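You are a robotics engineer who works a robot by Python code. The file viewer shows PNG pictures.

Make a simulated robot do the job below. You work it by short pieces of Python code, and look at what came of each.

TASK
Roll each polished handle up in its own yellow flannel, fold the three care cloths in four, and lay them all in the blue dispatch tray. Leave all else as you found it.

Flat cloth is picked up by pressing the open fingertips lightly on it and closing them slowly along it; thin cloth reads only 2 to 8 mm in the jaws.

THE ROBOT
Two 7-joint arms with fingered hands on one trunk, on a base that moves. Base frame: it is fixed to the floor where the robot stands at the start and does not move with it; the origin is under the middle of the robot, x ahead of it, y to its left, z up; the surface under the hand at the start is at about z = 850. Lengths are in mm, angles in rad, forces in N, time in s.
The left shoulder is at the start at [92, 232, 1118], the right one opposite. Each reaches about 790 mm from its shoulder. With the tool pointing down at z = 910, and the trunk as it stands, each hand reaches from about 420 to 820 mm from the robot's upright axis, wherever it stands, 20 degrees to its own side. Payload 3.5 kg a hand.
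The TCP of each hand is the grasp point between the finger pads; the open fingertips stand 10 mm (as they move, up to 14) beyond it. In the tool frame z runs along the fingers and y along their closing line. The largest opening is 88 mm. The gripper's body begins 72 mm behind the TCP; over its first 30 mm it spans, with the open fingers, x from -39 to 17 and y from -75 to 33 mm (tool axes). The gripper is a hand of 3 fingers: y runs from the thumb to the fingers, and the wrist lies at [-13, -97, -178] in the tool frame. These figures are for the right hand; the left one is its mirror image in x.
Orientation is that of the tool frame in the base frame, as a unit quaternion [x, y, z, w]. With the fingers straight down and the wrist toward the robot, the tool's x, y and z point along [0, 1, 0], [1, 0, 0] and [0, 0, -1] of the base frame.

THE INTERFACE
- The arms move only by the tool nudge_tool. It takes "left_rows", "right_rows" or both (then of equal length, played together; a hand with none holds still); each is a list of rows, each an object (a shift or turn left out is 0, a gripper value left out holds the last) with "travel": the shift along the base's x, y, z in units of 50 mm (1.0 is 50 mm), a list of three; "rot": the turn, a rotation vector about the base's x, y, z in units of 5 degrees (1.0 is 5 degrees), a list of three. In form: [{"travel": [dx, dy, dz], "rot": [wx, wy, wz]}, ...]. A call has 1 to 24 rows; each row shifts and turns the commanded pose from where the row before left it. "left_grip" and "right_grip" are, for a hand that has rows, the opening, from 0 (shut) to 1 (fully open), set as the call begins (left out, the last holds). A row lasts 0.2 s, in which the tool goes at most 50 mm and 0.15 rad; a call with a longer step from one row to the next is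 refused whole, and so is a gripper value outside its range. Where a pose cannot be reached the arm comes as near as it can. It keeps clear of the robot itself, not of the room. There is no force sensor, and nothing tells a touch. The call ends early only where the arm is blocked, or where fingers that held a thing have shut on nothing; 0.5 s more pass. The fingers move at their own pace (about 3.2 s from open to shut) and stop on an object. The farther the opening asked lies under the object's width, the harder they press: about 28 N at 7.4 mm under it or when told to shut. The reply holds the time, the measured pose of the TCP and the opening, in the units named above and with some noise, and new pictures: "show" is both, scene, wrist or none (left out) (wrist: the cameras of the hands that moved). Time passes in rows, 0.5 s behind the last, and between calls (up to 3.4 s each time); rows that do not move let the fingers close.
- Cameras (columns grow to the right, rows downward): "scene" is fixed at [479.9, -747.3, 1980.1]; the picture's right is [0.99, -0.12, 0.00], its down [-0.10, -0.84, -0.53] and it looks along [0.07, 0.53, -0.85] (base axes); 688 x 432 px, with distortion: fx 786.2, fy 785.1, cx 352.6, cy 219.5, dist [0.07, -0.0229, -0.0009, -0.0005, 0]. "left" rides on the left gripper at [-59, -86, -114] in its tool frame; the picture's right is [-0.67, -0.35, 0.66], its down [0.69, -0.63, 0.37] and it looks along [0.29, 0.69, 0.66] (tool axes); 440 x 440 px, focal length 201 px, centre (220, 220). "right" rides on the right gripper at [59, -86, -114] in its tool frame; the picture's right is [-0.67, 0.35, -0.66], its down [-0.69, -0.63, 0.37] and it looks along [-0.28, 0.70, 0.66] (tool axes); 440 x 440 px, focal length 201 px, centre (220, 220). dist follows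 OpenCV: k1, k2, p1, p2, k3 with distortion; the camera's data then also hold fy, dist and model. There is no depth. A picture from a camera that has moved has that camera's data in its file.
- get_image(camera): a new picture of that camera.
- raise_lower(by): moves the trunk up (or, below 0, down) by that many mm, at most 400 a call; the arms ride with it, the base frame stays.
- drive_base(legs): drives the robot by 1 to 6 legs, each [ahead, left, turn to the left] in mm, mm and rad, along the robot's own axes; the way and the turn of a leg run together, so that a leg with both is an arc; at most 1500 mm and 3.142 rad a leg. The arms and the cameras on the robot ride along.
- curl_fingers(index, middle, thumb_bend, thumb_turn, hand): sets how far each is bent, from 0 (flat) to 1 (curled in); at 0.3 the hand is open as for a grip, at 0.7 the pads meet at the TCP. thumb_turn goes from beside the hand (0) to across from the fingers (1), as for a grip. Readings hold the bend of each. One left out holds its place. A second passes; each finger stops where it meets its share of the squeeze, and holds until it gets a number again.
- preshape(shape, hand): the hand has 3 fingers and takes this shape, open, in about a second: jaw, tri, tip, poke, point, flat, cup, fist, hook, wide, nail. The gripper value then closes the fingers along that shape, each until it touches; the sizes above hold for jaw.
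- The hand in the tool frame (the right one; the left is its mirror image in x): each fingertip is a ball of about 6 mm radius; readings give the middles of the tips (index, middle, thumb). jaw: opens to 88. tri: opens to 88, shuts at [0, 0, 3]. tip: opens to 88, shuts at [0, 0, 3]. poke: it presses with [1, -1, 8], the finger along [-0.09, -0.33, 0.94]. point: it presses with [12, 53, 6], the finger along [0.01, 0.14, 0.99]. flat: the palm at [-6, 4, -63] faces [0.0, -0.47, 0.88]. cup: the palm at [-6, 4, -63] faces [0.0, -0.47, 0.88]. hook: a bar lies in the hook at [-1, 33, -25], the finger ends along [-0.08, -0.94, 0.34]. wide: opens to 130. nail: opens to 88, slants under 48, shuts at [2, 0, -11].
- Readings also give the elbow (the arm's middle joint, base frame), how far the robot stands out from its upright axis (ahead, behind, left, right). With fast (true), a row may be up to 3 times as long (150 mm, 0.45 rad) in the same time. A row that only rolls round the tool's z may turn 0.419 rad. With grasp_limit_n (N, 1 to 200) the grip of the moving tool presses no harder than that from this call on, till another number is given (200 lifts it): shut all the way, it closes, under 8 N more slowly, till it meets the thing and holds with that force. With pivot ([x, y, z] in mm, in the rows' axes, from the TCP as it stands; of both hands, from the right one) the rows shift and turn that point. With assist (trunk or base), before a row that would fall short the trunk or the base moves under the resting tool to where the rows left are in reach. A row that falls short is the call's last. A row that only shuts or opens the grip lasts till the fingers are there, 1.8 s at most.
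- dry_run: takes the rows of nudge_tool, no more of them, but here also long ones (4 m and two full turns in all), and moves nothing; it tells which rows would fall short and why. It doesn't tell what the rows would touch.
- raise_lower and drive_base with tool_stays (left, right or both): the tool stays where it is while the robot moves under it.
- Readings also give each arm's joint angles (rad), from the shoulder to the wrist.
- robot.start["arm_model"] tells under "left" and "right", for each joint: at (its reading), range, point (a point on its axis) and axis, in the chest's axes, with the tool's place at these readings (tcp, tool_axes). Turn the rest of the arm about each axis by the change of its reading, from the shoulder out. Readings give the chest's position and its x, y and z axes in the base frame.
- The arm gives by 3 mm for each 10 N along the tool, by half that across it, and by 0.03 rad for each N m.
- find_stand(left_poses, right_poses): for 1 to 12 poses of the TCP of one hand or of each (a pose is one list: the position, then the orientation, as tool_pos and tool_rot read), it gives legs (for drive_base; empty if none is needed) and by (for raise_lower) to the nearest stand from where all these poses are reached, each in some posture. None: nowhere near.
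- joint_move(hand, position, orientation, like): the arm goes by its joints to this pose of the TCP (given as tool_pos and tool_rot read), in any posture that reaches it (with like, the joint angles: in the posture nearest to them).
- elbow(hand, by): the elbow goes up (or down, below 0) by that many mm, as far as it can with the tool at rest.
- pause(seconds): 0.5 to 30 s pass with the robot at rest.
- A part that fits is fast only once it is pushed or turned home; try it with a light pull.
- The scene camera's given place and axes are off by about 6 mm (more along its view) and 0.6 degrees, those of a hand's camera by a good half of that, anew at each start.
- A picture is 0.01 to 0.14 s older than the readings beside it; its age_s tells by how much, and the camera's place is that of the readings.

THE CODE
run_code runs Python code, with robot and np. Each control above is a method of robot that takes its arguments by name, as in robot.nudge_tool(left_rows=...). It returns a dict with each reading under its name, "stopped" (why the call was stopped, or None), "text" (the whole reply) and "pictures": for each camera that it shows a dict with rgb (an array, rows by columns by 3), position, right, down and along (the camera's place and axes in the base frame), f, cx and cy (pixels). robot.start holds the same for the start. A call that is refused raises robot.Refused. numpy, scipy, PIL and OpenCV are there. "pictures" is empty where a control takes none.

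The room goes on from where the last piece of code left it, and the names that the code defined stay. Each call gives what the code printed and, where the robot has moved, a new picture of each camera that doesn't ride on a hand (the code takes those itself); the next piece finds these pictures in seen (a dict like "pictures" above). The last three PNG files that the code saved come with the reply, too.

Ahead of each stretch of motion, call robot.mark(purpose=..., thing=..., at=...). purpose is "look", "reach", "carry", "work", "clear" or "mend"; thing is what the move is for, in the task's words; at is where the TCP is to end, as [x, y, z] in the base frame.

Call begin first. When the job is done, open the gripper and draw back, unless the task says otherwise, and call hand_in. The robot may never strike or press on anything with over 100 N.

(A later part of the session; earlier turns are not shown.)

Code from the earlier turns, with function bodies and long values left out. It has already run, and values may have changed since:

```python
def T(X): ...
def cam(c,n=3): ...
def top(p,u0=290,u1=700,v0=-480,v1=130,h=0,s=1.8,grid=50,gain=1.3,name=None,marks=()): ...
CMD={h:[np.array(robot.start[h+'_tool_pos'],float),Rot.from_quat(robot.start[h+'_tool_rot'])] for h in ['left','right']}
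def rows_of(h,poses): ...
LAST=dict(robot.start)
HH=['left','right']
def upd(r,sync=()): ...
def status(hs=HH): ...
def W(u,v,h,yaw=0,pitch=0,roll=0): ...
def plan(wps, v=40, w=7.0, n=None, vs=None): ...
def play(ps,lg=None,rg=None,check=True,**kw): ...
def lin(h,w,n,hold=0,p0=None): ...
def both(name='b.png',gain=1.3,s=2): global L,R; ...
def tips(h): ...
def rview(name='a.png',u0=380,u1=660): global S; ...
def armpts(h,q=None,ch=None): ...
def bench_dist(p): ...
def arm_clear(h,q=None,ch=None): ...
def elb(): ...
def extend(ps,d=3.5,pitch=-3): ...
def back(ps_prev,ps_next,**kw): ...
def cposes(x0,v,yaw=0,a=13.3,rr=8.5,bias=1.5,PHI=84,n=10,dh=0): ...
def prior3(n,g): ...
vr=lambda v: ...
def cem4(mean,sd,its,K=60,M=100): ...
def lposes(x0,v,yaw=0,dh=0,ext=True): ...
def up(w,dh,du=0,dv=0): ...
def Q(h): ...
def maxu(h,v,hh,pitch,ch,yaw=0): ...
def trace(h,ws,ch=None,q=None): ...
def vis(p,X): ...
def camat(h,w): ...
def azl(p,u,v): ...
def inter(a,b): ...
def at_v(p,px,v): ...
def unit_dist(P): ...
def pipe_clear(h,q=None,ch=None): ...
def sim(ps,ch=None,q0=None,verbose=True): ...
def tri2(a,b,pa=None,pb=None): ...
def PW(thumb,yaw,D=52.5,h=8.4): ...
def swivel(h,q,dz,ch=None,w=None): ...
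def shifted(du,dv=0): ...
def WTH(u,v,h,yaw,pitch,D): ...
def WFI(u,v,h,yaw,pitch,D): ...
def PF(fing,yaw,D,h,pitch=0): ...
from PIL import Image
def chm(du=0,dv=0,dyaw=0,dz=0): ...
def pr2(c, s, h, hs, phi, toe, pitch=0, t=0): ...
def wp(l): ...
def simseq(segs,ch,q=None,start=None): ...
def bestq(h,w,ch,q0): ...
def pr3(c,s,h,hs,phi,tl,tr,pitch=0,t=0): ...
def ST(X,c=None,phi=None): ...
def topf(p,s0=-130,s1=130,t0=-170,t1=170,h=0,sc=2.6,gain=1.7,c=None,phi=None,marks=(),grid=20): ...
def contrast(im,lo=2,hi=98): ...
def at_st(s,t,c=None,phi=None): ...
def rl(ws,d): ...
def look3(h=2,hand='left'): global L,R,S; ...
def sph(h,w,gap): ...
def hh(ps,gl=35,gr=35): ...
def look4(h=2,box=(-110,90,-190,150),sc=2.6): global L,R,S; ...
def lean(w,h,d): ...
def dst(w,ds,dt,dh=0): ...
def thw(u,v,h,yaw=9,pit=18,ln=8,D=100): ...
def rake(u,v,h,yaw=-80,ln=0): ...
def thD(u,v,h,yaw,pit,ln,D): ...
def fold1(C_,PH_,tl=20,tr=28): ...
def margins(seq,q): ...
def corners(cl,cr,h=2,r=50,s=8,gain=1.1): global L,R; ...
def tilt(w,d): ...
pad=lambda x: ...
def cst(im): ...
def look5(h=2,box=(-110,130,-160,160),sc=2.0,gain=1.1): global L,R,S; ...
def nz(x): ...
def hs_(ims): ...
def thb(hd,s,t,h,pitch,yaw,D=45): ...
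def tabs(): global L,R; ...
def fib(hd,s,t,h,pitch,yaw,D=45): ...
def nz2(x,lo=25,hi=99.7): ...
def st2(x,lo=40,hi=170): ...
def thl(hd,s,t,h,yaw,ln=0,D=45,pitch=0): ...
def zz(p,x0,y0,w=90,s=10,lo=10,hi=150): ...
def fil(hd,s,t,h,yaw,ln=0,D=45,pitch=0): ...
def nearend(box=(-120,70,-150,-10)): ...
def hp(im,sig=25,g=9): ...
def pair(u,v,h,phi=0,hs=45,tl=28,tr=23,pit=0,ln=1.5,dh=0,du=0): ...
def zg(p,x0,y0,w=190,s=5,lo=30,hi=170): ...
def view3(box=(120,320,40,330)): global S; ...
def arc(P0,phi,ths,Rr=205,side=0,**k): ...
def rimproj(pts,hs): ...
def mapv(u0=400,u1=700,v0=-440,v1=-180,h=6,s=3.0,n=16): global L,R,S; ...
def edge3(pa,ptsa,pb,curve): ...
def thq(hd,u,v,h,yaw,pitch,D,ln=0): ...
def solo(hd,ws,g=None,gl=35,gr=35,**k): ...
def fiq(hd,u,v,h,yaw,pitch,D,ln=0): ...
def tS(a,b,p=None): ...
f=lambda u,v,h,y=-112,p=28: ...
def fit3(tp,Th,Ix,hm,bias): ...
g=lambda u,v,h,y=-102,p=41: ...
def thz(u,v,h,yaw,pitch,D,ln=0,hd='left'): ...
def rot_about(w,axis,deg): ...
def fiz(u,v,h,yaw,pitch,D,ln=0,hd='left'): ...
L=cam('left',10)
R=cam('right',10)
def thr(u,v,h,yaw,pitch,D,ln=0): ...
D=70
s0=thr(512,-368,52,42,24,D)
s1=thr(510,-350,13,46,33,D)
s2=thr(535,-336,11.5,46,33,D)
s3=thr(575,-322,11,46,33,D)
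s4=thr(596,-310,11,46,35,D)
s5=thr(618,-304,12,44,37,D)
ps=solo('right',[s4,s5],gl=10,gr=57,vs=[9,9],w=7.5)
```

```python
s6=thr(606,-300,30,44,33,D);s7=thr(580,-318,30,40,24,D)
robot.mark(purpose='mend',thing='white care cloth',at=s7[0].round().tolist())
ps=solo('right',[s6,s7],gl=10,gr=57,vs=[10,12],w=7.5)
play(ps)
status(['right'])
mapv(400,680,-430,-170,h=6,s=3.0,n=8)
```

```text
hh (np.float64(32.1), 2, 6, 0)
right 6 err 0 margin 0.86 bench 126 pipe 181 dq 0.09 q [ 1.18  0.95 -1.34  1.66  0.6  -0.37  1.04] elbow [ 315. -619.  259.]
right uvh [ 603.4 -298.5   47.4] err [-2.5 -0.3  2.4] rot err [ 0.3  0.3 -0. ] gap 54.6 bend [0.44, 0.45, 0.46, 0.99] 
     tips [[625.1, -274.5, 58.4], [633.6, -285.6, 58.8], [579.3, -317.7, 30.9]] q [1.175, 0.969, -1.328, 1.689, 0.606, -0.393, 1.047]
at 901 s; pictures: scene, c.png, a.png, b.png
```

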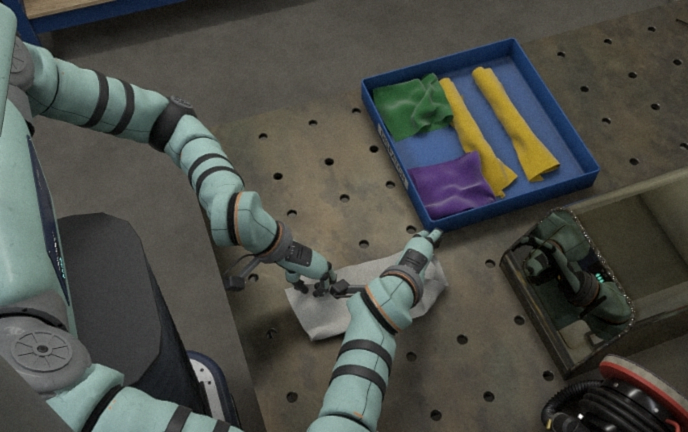

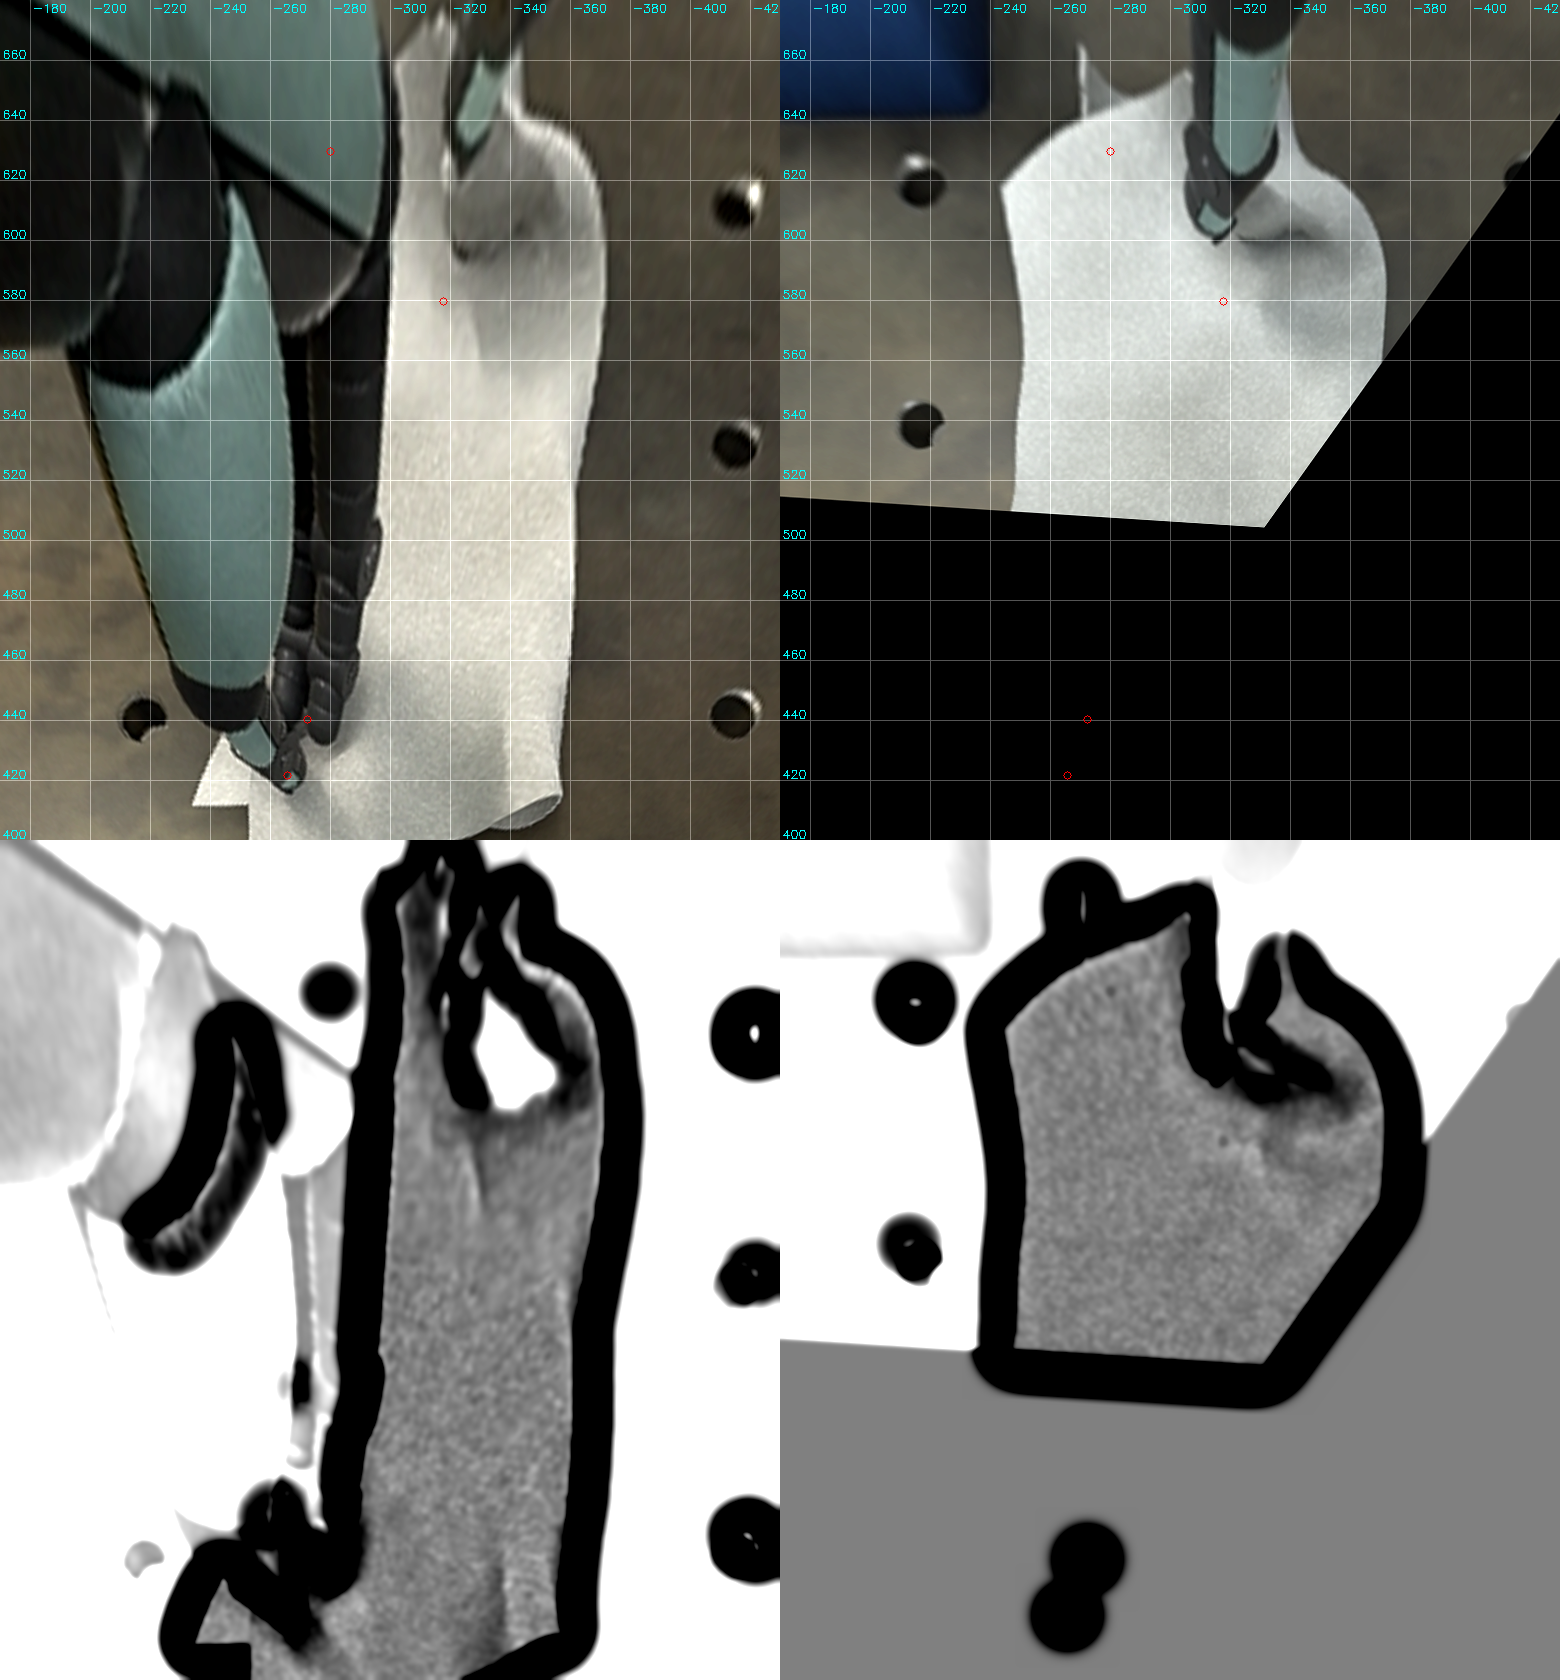

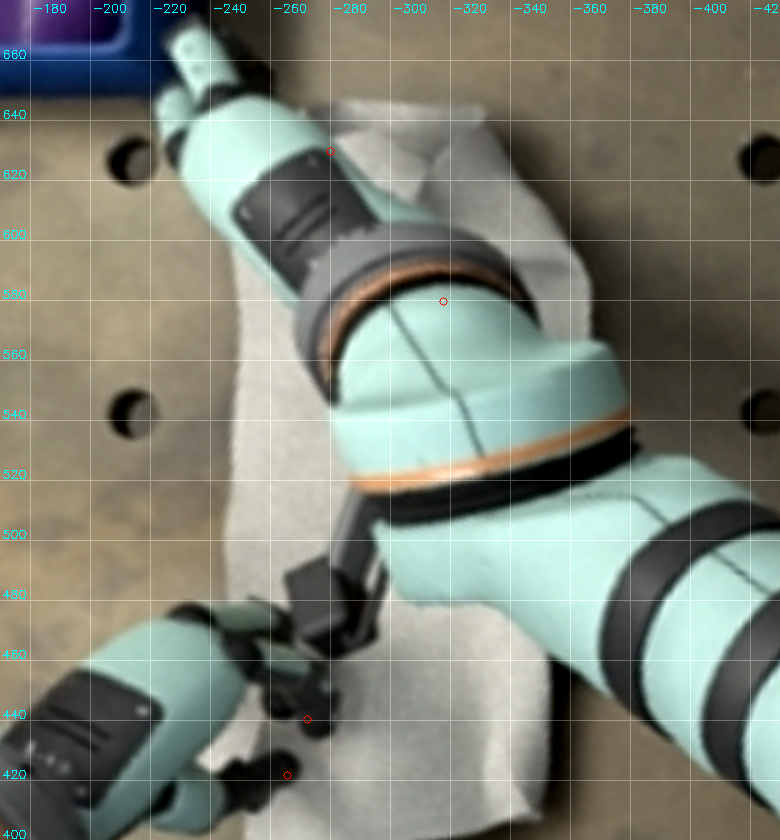

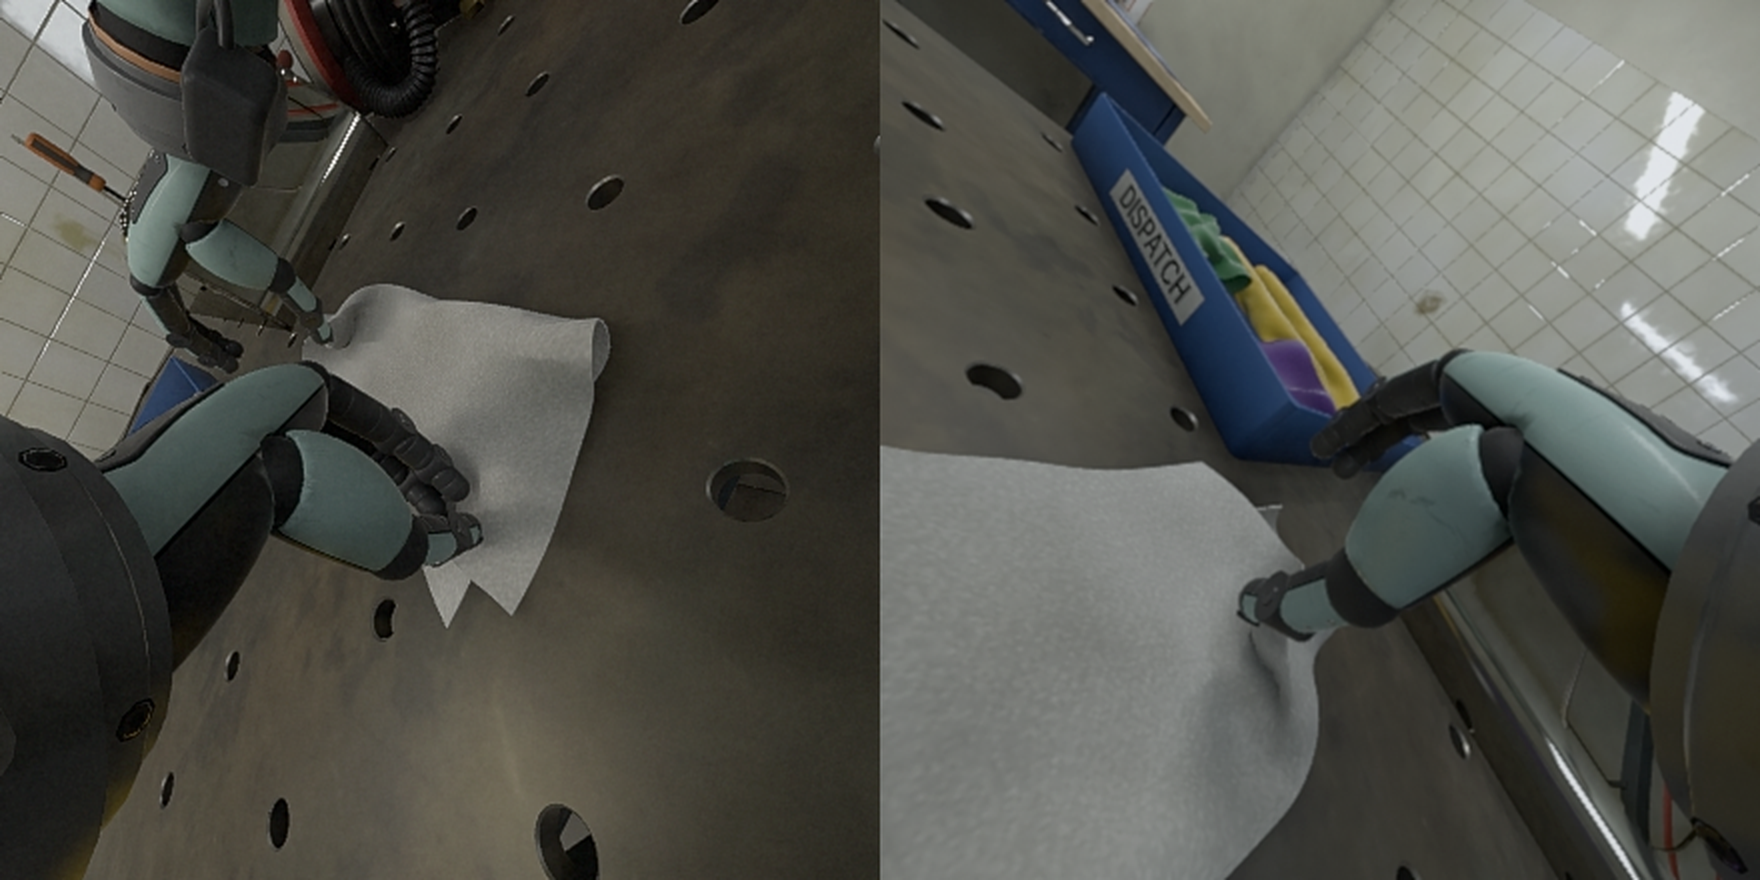

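```python
s8=thr(583,-320,12,38,28,D);s9=thr(612,-341,10.5,34,30,D);s10=thr(642,-364,10.5,30,30,D);s11=thr(630,-385,70,30,8,D)
robot.mark(purpose='mend',thing='white care cloth',at=s10[0].round().tolist())
ps=solo('right',[s8,s9,s10,thr(648,-376,30,30,24,D),s11],gl=10,gr=57,vs=[10,10,10,16,22],w=7.5)
play(ps)
status(['right'])
mapv(400,690,-430,-170,h=6,s=3.0,n=8)
```

```text
hh (np.float64(25.7), 1, 6, 0)
right 14 err 0 margin 0.43 bench 134 pipe 179 dq 0.47 q [ 1.82  0.87 -2.14  1.38  1.71 -0.18  0.51] elbow [ 355. -555.  399.]
right uvh [ 659.7 -368.7   77.8] err [-2.2 -0.9  2. ] rot err [0.6 0.2 0.2] gap 54.7 bend [0.44, 0.45, 0.46, 0.99] 
     tips [[686.6, -347.8, 79.6], [693.4, -360.1, 80.1], [628.9, -386.3, 71.5]] q [1.902, 0.84, -2.276, 1.405, 1.876, -0.082, 0.389]
at 905 s; pictures: scene, c.png, a.png, b.png
```

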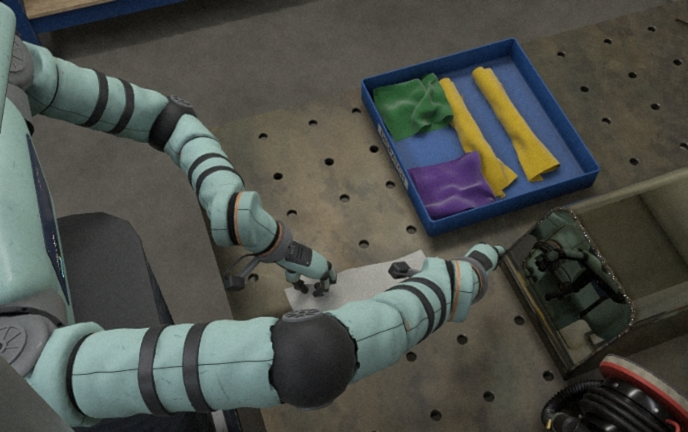

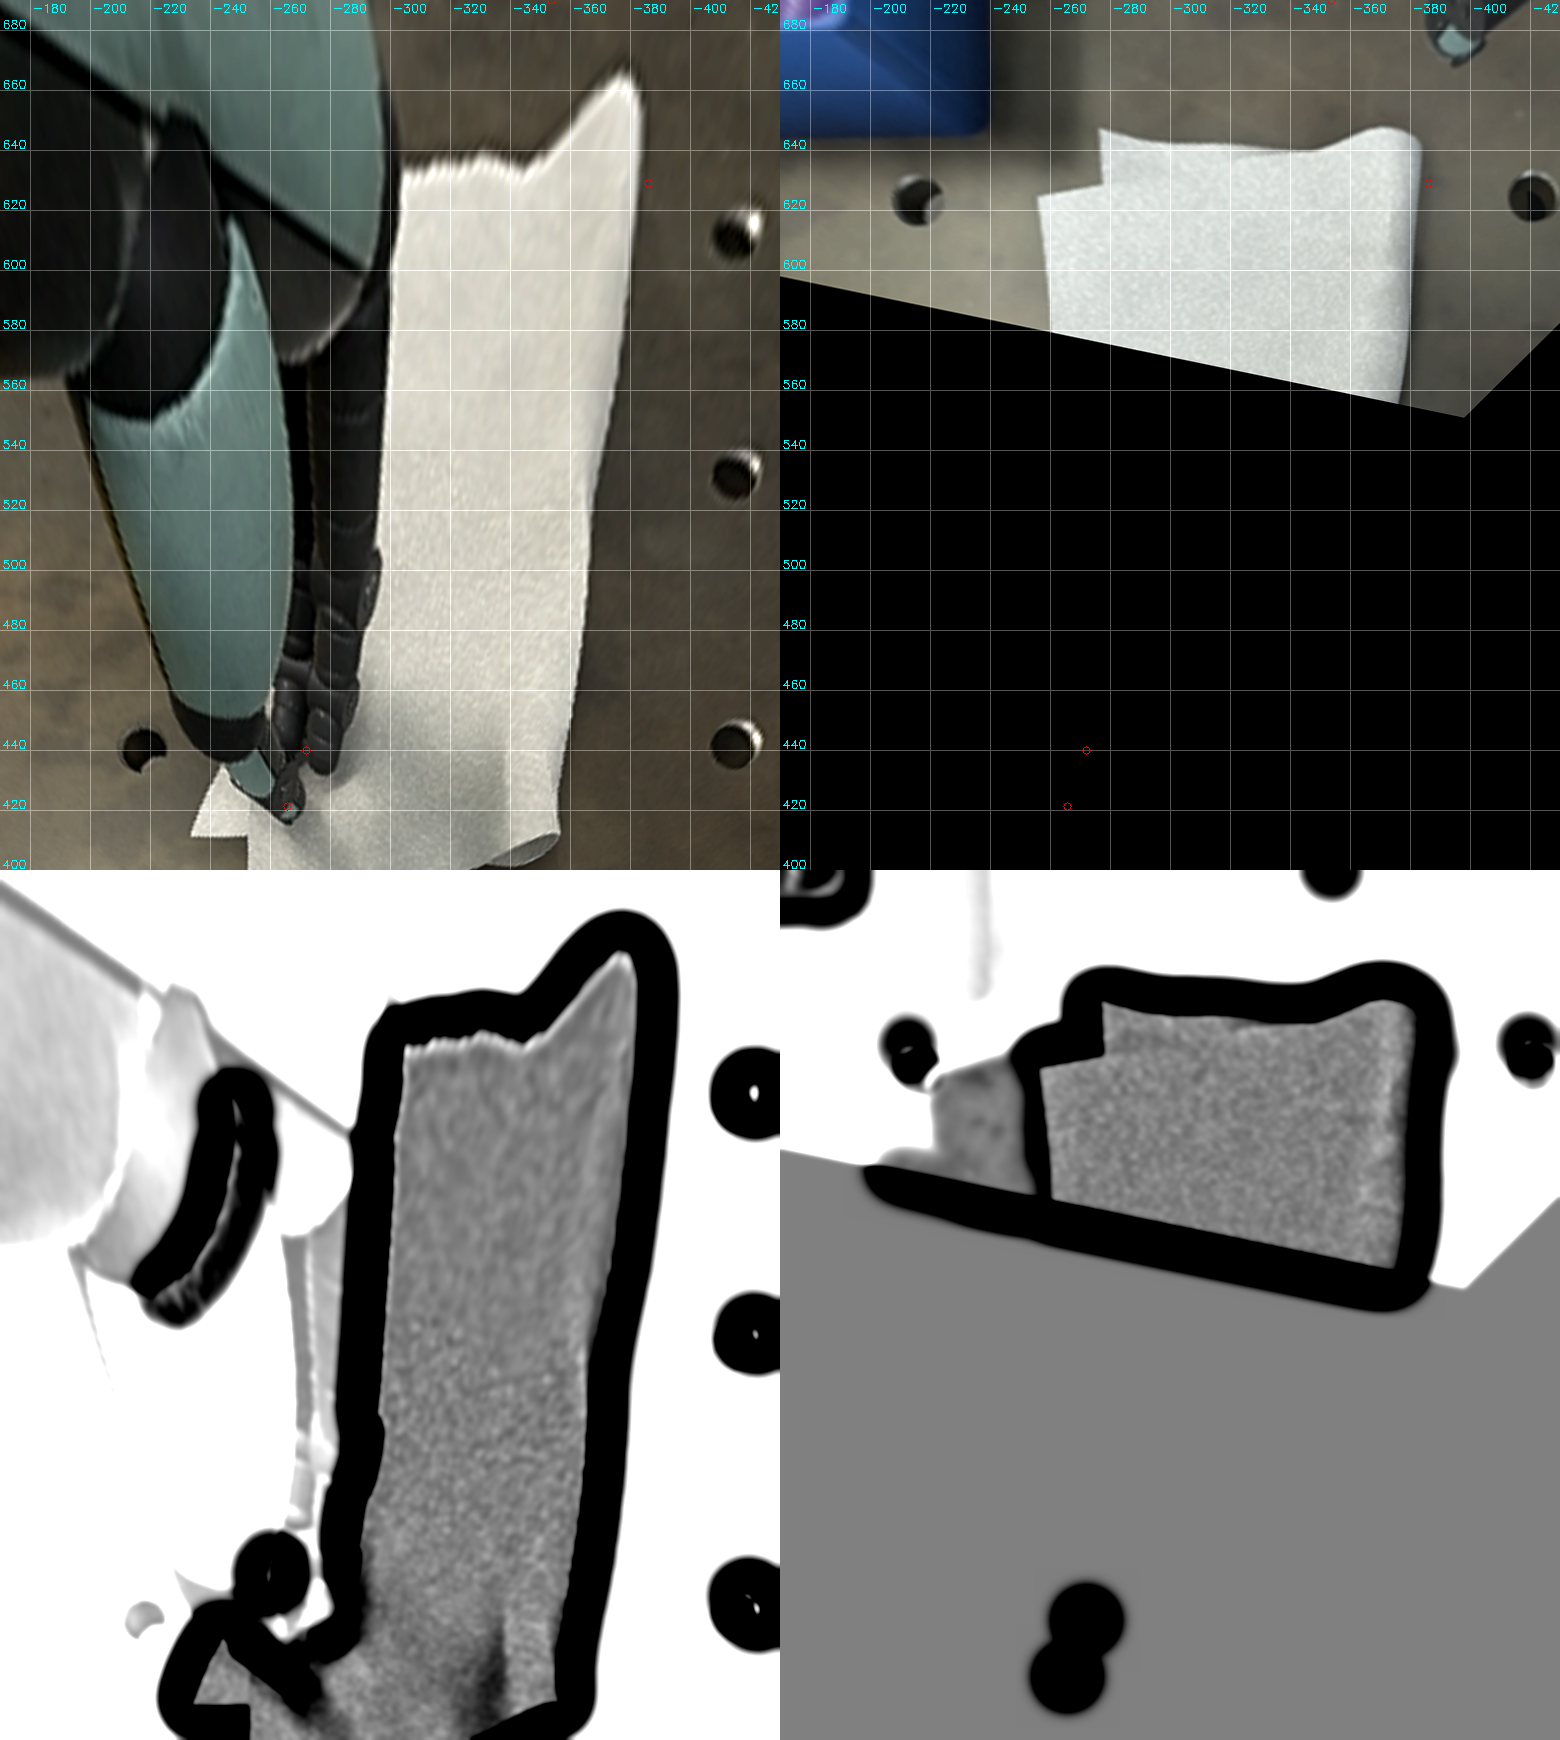

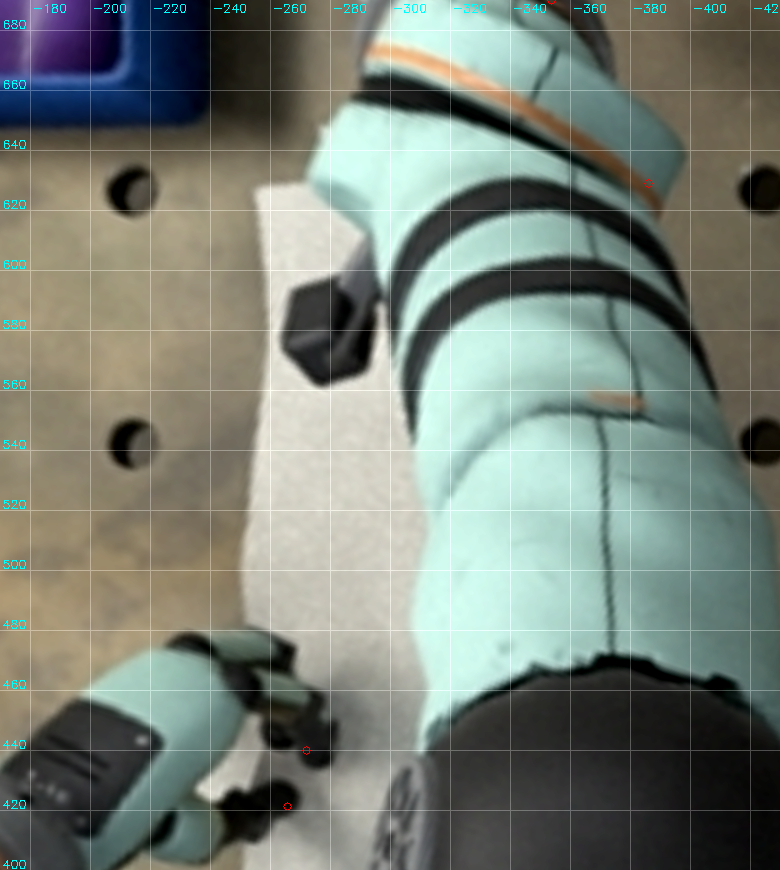

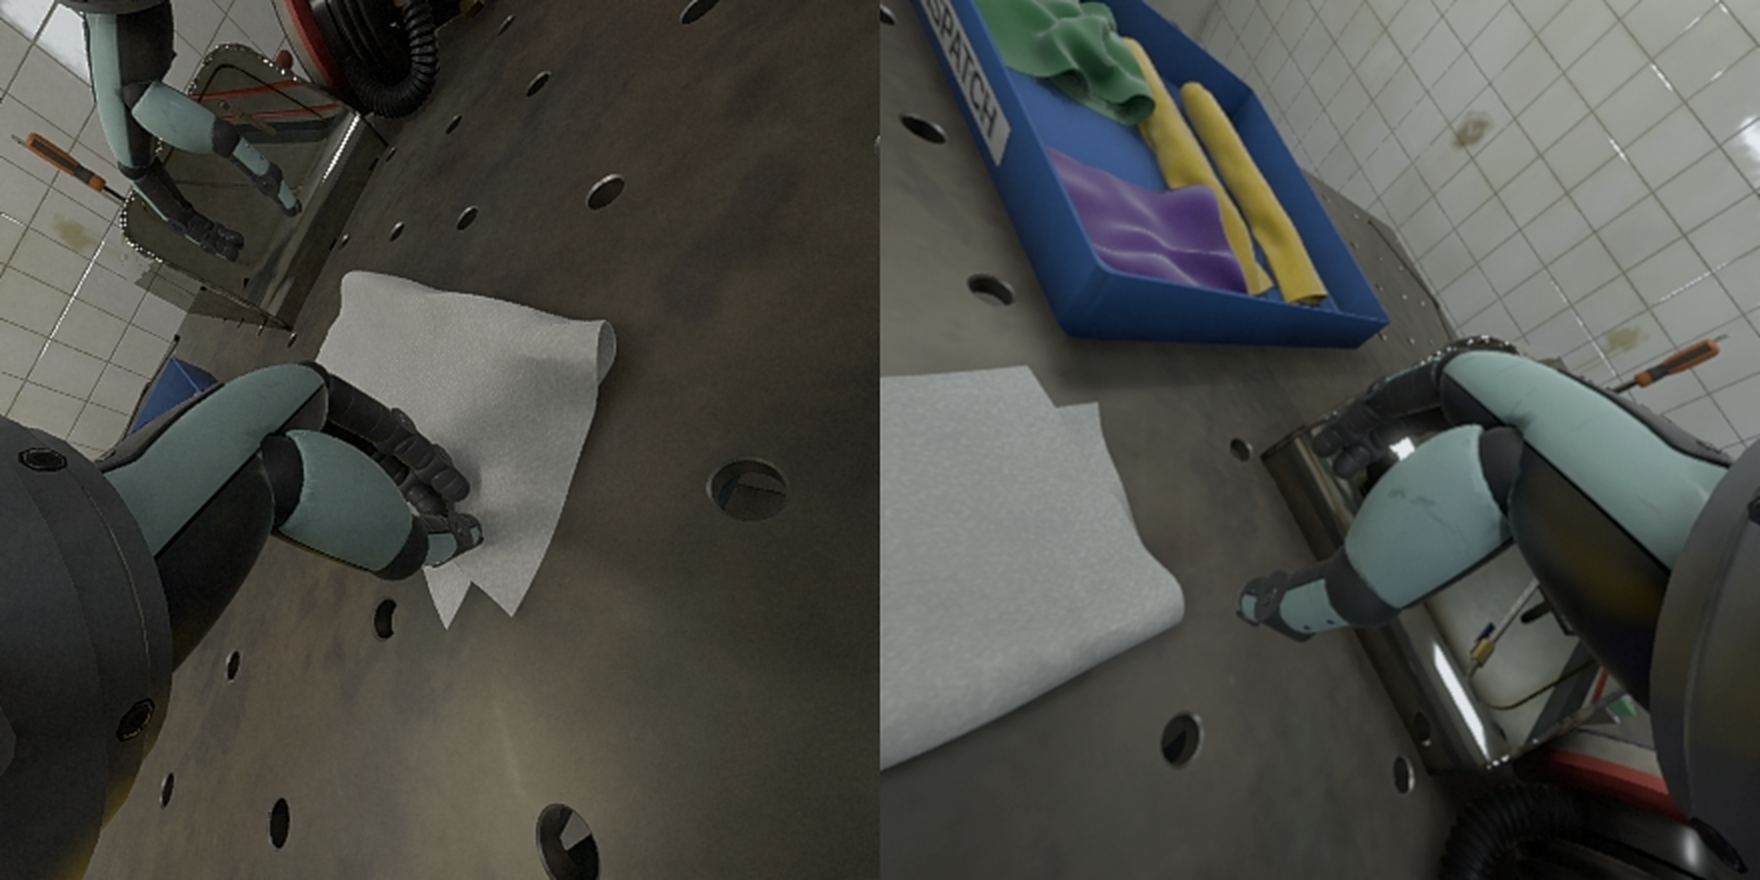

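```python
w=tuple(CMD['left']);wr=tuple(CMD['right'])
lA=[up(w,14),W(424,-258,42,-65,15),thz(419,-241,17,-112,28,40)]
rA=[thr(622,-350,66,24,12,55),thr(616,-300,45,16,20,36),thr(619,-262.5,17,12,24,28)]
ps=plan({'left':lA,'right':rA},vs=[30,24,16],w=7.5)
print(hh(ps,28,30));sim(ps)
e=rA[-1]
print([ (T(p).round().tolist(),r) for p,r in sph('right',up(e,-11,8,0),15)])
print(hh({'left':[thz(404,-253,5,-112,28,40)],'right':[up(e,-11,8,0)]},28,15))
```

```text
(np.float64(4.2), 16, 2, 0)
left 17 err 0 margin 0.48 bench 110 pipe 571 dq 0.36 q [ 0.97  0.54 -1.01  1.5   2.37 -1.16 -0.97] elbow [318. 127. 161.]
right 17 err 74 margin 0.02 bench 147 pipe 319 dq 0.39 q [ 1.99  0.32 -2.55  1.57  2.84  0.91 -0.59] elbow [ 377. -394.  401.]
[([495.0, -228.0, 86.0], 22), ([497.0, -255.0, 98.0], 12), ([594.0, -275.0, 84.0], 27), ([545.0, -288.0, 100.0], 36), ([486.0, -306.0, 136.0], 48), ([660.0, -256.0, 63.0], 14), ([633.0, -265.0, 80.0], 20), ([654.0, -259.0, 18.0], 13), ([628.0, -263.0, 7.0], 7), ([595.0, -270.0, 41.0], 13)]
(np.float64(16.6), 0, 3, 0)
at 905 s; pictures: none, as the robot has not moved
```

```python
for y,p,ln in [(15,22,12),(15,22,-12),(20,18,10)]:
    e=thr(619,-262.5,17,y,p,28,ln)
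    rA=[thr(622,-350,66,26,10,55,ln*.3),thr(616,-300,45,y+4,p-5,36,ln*.7),e]
    ps=plan({'left':lA,'right':rA},vs=[30,24,16],w=7.5)
    print(y,p,ln,hh(ps,28,30),[T(p_).round().tolist() for p_,r in sph('right',up(e,-11,8,0),15)][5]);sim({'right':ps['right']})
    print(robot.dry_run(left_rows=rows_of('left',ps['left']),right_rows=rows_of('right',ps['right']))['text'][:300])
```

```text
15 22 12 (np.float64(27.7), 16, 2, 0) [664.0, -262.0, 61.0]
right 17 err 20 margin 0.02 bench 146 pipe 302 dq 0.28 q [ 1.85  0.54 -2.39  1.52  2.73  0.7  -0.42] elbow [ 382. -466.  381.]
every row is in reach
left fingertips at the last pose, as now bent (base frame): [[453.0, -167.0, 881.0], [467.0, -170.0, 882.0], [461.0, -150.0, 873.0]]
right fingertips at the last pose, as now bent (base frame): [[699.0, -94.0, 887.0], [706.0, -106.0, 884.0], [643.0, -129.0, 861.0]]
15 22 -12 (np.float64(1.0), 17, 3, 0) [660.0, -245.0, 61.0]
right 18 err 172 margin 0.02 bench 148 pipe 323 dq 0.46 q [ 1.98  0.3  -2.47  1.57  2.84  1.   -1.  ] elbow [ 377. -387.  398.]
every row is in reach
left fingertips at the last pose, as now bent (base frame): [[453.0, -167.0, 881.0], [467.0, -170.0, 882.0], [461.0, -150.0, 873.0]]
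right fingertips at the last pose, as now bent (base frame): [[699.0, -94.0, 885.0], [705.0, -107.0, 888.0], [644.0, -129.0, 861.0]]
20 18 10 (np.float64(36.2), 16, 2, 0) [667.0, -256.0, 59.0]
right 17 err 25 margin 0.02 bench 157 pipe 307 dq 0.29 q [ 1.91  0.48 -2.49  1.48  2.66  0.55 -0.22] elbow [ 381. -447.  394.]
every row is in reach
left fingertips at the last pose, as now bent (base frame): [[453.0, -167.0, 881.0], [467.0, -170.0, 882.0], [461.0, -150.0, 873.0]]
right fingertips at the last pose, as now bent (base frame): [[697.0, -91.0, 884.0], [705.0, -102.0, 881.0], [644.0, -131.0, 862.0]]
at 905 s; pictures: scene
```

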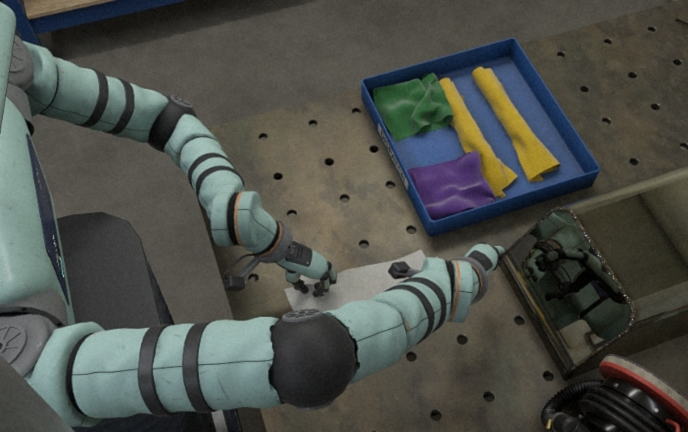

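```python
print(T(np.array(LAST['right_elbow'])))
robot.mark(purpose='mend',thing='white care cloth',at=thr(619,-262.5,7,15,22,28,12)[0].round().tolist())
r=upd(robot.elbow(hand='right',by=-130));print(r['stopped'],T(np.array(LAST['right_elbow'])));status(['right'])
e=thr(619,-262.5,17,15,22,28,12)
rA=[thr(622,-350,66,26,10,55,4),thr(616,-300,45,19,17,36,8),e]
ps=plan({'left':lA,'right':rA},vs=[30,24,16],w=7.5)
print(hh(ps,28,30));sim(ps)
```

```text
[ 355.48 -543.26  417.5 ]
None [ 328.71 -606.91  286.5 ]
right uvh [ 659.2 -368.9   77.7] err [-2.6 -1.1  1.9] rot err [0.6 0.4 0.1] gap 54.7 bend [0.44, 0.45, 0.46, 0.99] 
     tips [[686.2, -348.1, 79.4], [692.9, -360.4, 79.9], [628.4, -386.4, 71.5]] q [1.274, 0.935, -1.204, 1.408, 1.435, -0.771, 0.525]
(np.float64(27.7), 16, 2, 0)
left 17 err 0 margin 0.49 bench 112 pipe 571 dq 0.37 q [ 0.97  0.54 -1.01  1.49  2.37 -1.16 -0.98] elbow [318. 127. 163.]
right 17 err 0 margin 0.94 bench 146 pipe 198 dq 0.13 q [ 0.96  0.65 -1.    1.53  0.52 -0.77  1.3 ] elbow [ 310. -563.  175.]
at 906 s; pictures: scene
```

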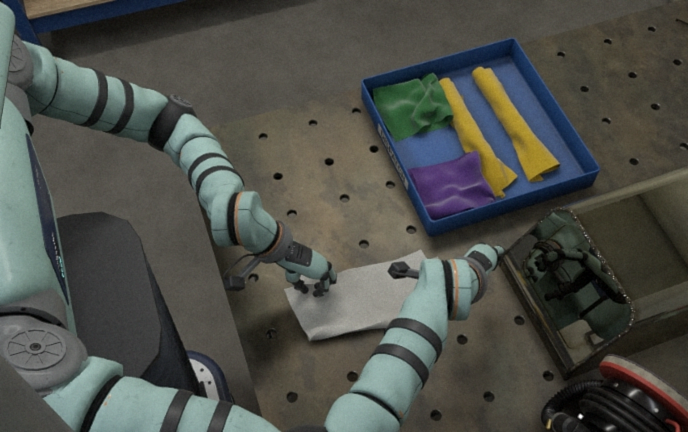

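```python
play({'left':ps['left'][:1],'right':ps['right'][:1]},rg=15)
play({'left':ps['left'][1:],'right':ps['right'][1:]},lg=27)
status()
L=cam('left',10);R=cam('right',10);S=cam('scene',8)
def two(kl,kr,name='c.png'):
    mk=[t[:2] for hd in HH for t in tips(hd)]
    Image.fromarray(hs_([nz(top(L,**kl,h=3,s=7,grid=10,gain=1.0,marks=mk)),nz(top(R,**kr,h=3,s=7,grid=10,gain=1.0,marks=mk))])).save(name)
kl=dict(u0=370,u1=480,v0=-310,v1=-200);kr=dict(u0=570,u1=680,v0=-330,v1=-220)
two(kl,kr)
```

```text
left uvh [ 413.2 -256.    28.7] err [ 0.3  0.2 -0.2] rot err [0.  0.  0.2] gap 27.5 bend [0.58, 0.58, 0.57, 1.0] 
     tips [[401.6, -270.5, 35.0], [414.9, -276.7, 35.3], [419.8, -240.7, 17.8]] q [0.96, 0.539, -0.997, 1.517, 2.351, -1.159, -0.956]
right uvh [ 631.  -260.4   25.4] err [-1.9 -0.4  2.4] rot err [0.4 0.5 0.1] gap 15.4 bend [0.64, 0.63, 0.63, 1.0] 
     tips [[642.0, -251.7, 28.2], [646.6, -264.8, 26.2], [619.2, -262.6, 18.1]] q [0.956, 0.672, -0.995, 1.56, 0.534, -0.785, 1.314]
at 911 s; pictures: scene, c.png
```

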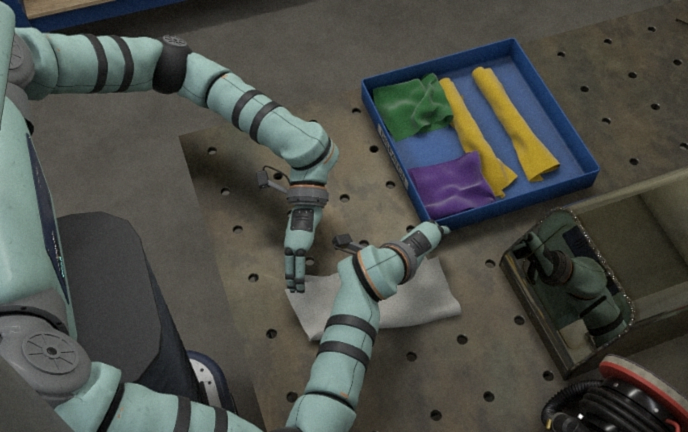

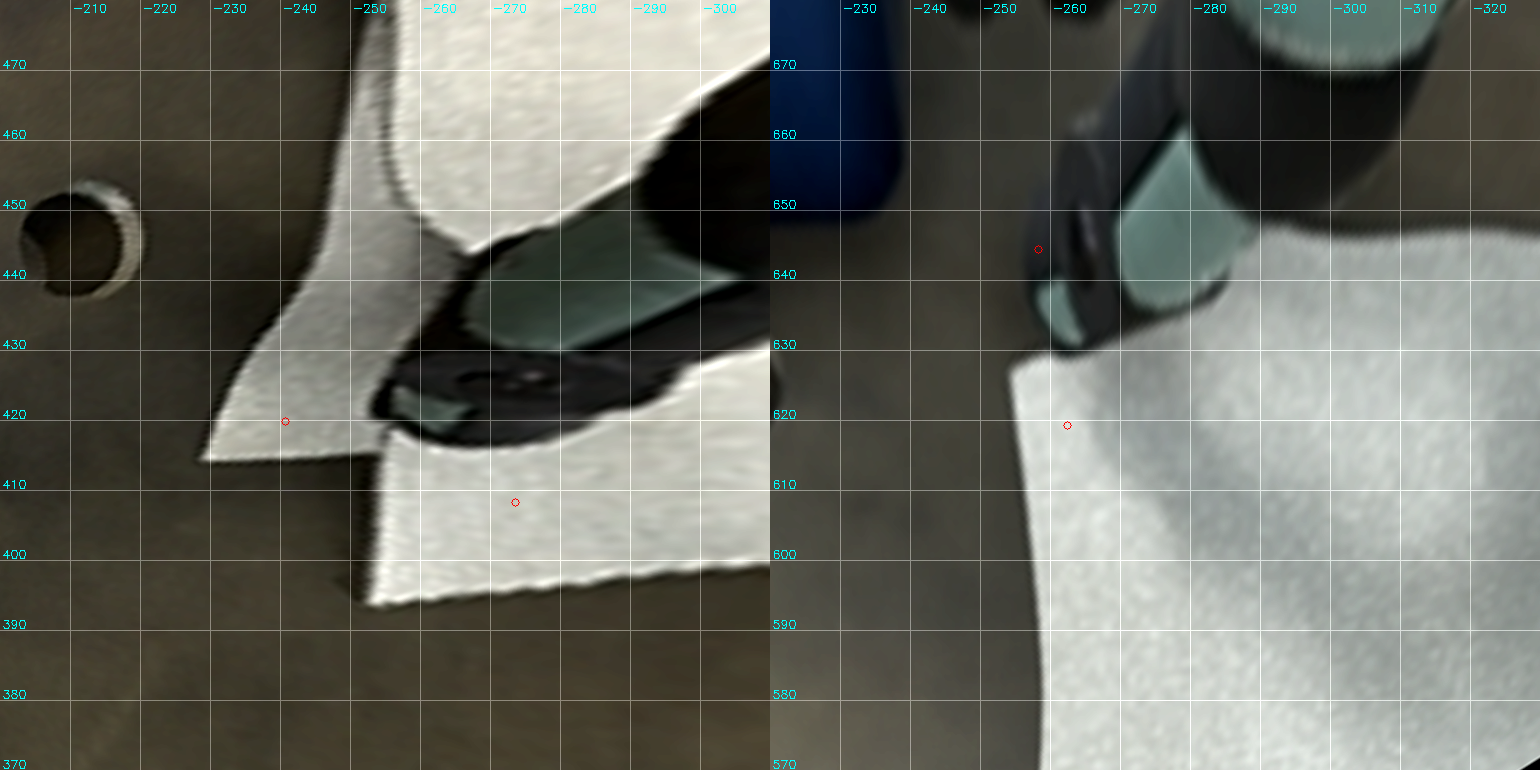

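```python
fl=lambda u,v,h: thz(u,v,h,-112,28,40)
fr=lambda u,v,h: thr(u,v,h,15,22,28,12)
robot.mark(purpose='mend',thing='white care cloth',at=fl(404,-250,4.5)[0].round().tolist())
pl=lin('left',fl(423,-240,4.2),3,1);pr=lin('right',fr(620,-261,3.8),3,1)
pl+=lin('left',fl(403,-251,4.2),5,1,p0=pl[-1]);pr+=lin('right',fr(625,-263,3.8),5,1,p0=pr[-1])
print(hh({'left':pl,'right':pr},27,15))
play({'left':pl,'right':pr})
status()
L=cam('left',10);R=cam('right',10);S=cam('scene',8)
two(kl,kr);both('b.png',gain=1.2)
```

```text
(np.float64(25.2), 2, 2, 0)
left uvh [ 398.  -266.    18.4] err [1.1 0.2 2.3] rot err [-0.  -0.1  0.1] gap 29.2 bend [0.58, 0.58, 0.56, 1.0] 
     tips [[386.4, -280.5, 24.6], [399.7, -286.7, 25.0], [404.6, -250.7, 7.5]] q [0.934, 0.518, -1.014, 1.543, 2.293, -1.117, -0.949]
right uvh [ 636.1 -259.9   15. ] err [-2.8  0.6  5.2] rot err [ 0.4 -0.   0.1] gap 13.4 bend [0.64, 0.63, 0.64, 1.0] 
     tips [[647.1, -251.3, 17.9], [651.7, -264.4, 15.9], [624.0, -261.5, 7.3]] q [0.948, 0.648, -0.998, 1.506, 0.503, -0.74, 1.297]
at 913 s; pictures: scene, c.png, b.png
```

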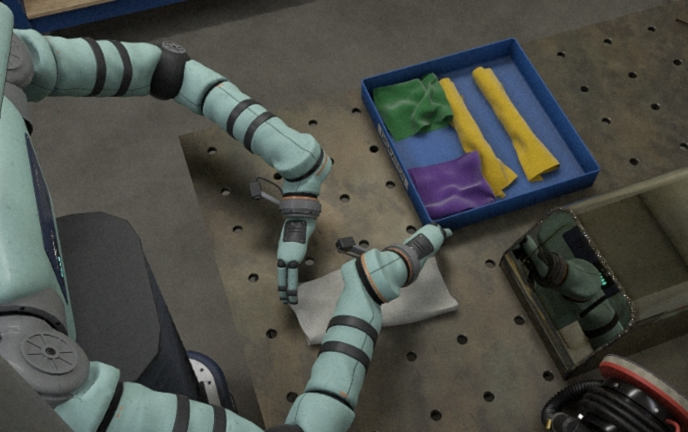

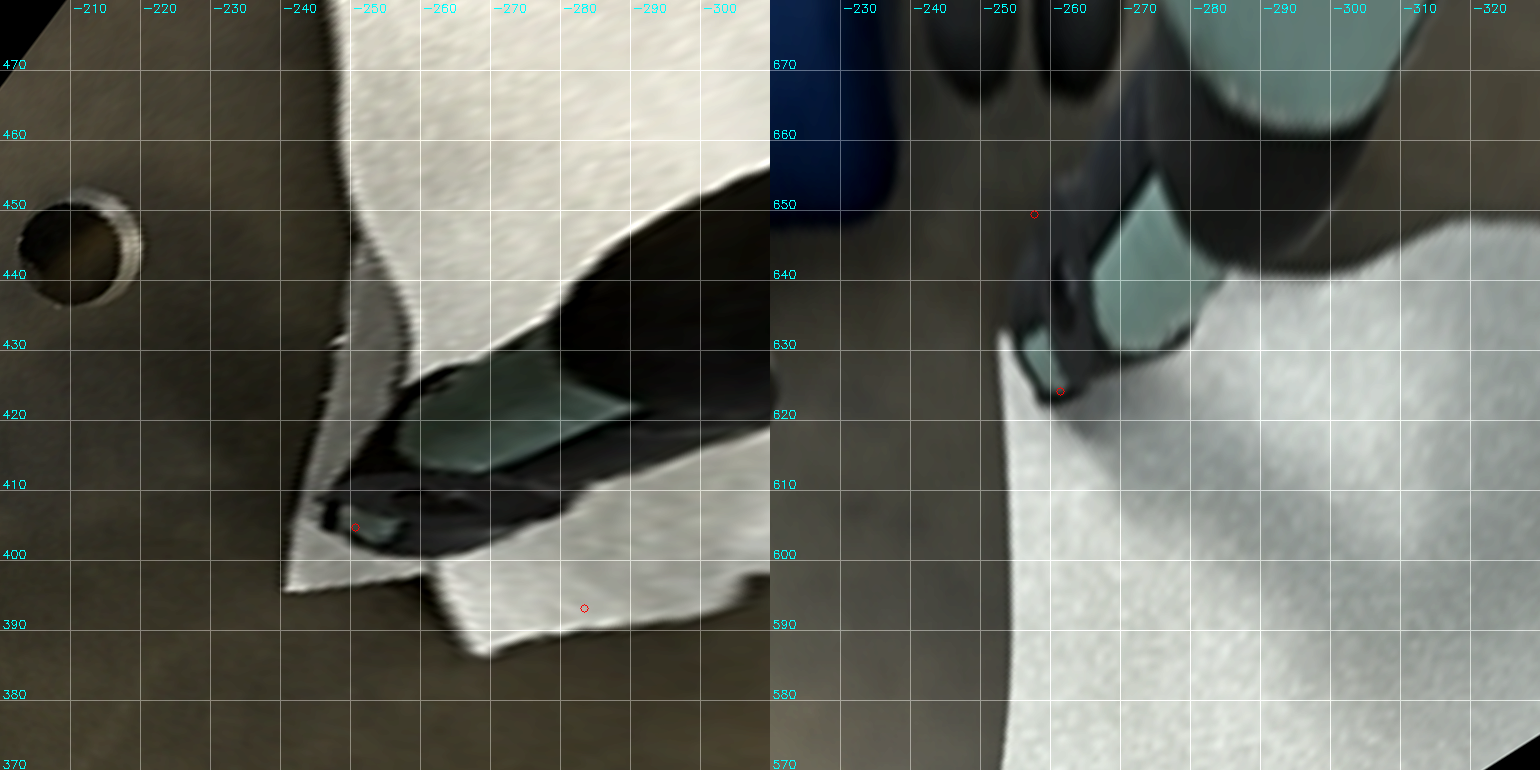

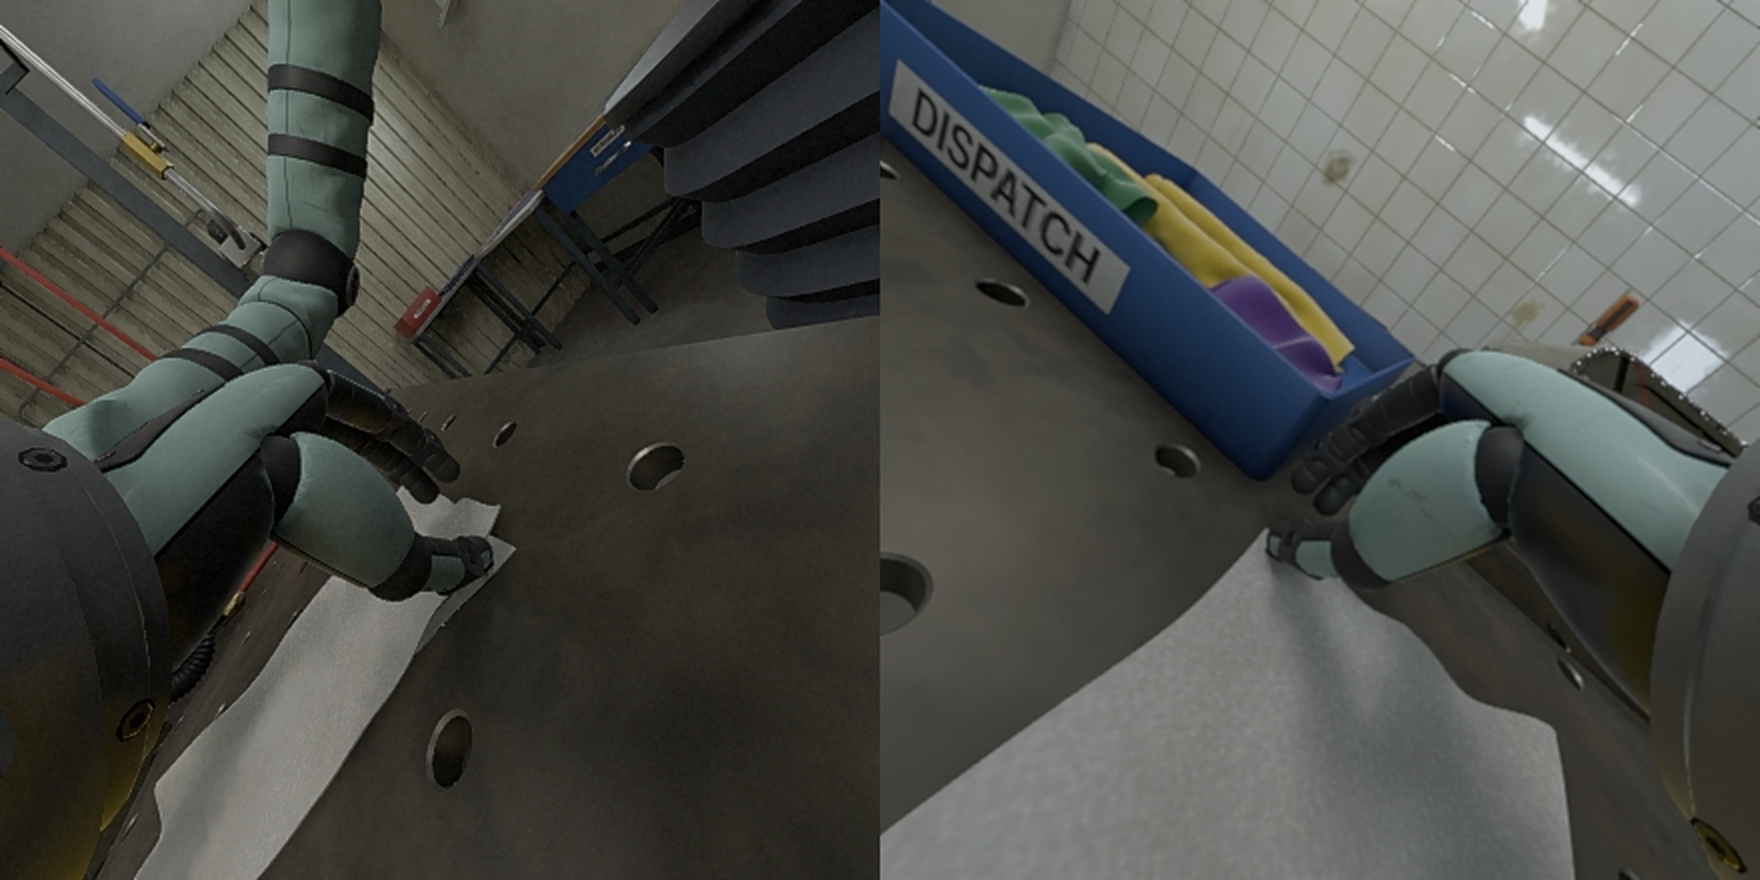

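```python
pl=lin('left',fl(395,-249,4.2),2,1)
play({'left':pl})
lA=[fl(395,-246,20),W(430,-252,50,-75,14),W(490,-262,62,-32,2)]
rA=[fr(623,-263,20),thr(580,-305,48,19,12,60,7),lean(W(522,-362,62,23,0),'right',4)]
ps=plan({'left':lA,'right':rA},vs=[8,24,24],w=7.5)
print(hh(ps,55,55));sim(ps)
```

```text
(np.float64(26.9), 10, 6, 0)
left 17 err 0 margin 0.57 bench 132 pipe 591 dq 0.32 q [ 1.18  0.45 -1.1   1.79  1.08 -1.55  1.4 ] elbow [354.  84. 205.]
right 17 err 0 margin 0.55 bench 136 pipe 142 dq 0.08 q [ 1.09  1.11 -1.11  1.97  1.23 -1.1   1.14] elbow [ 281. -658.  274.]
at 914 s; pictures: scene
```

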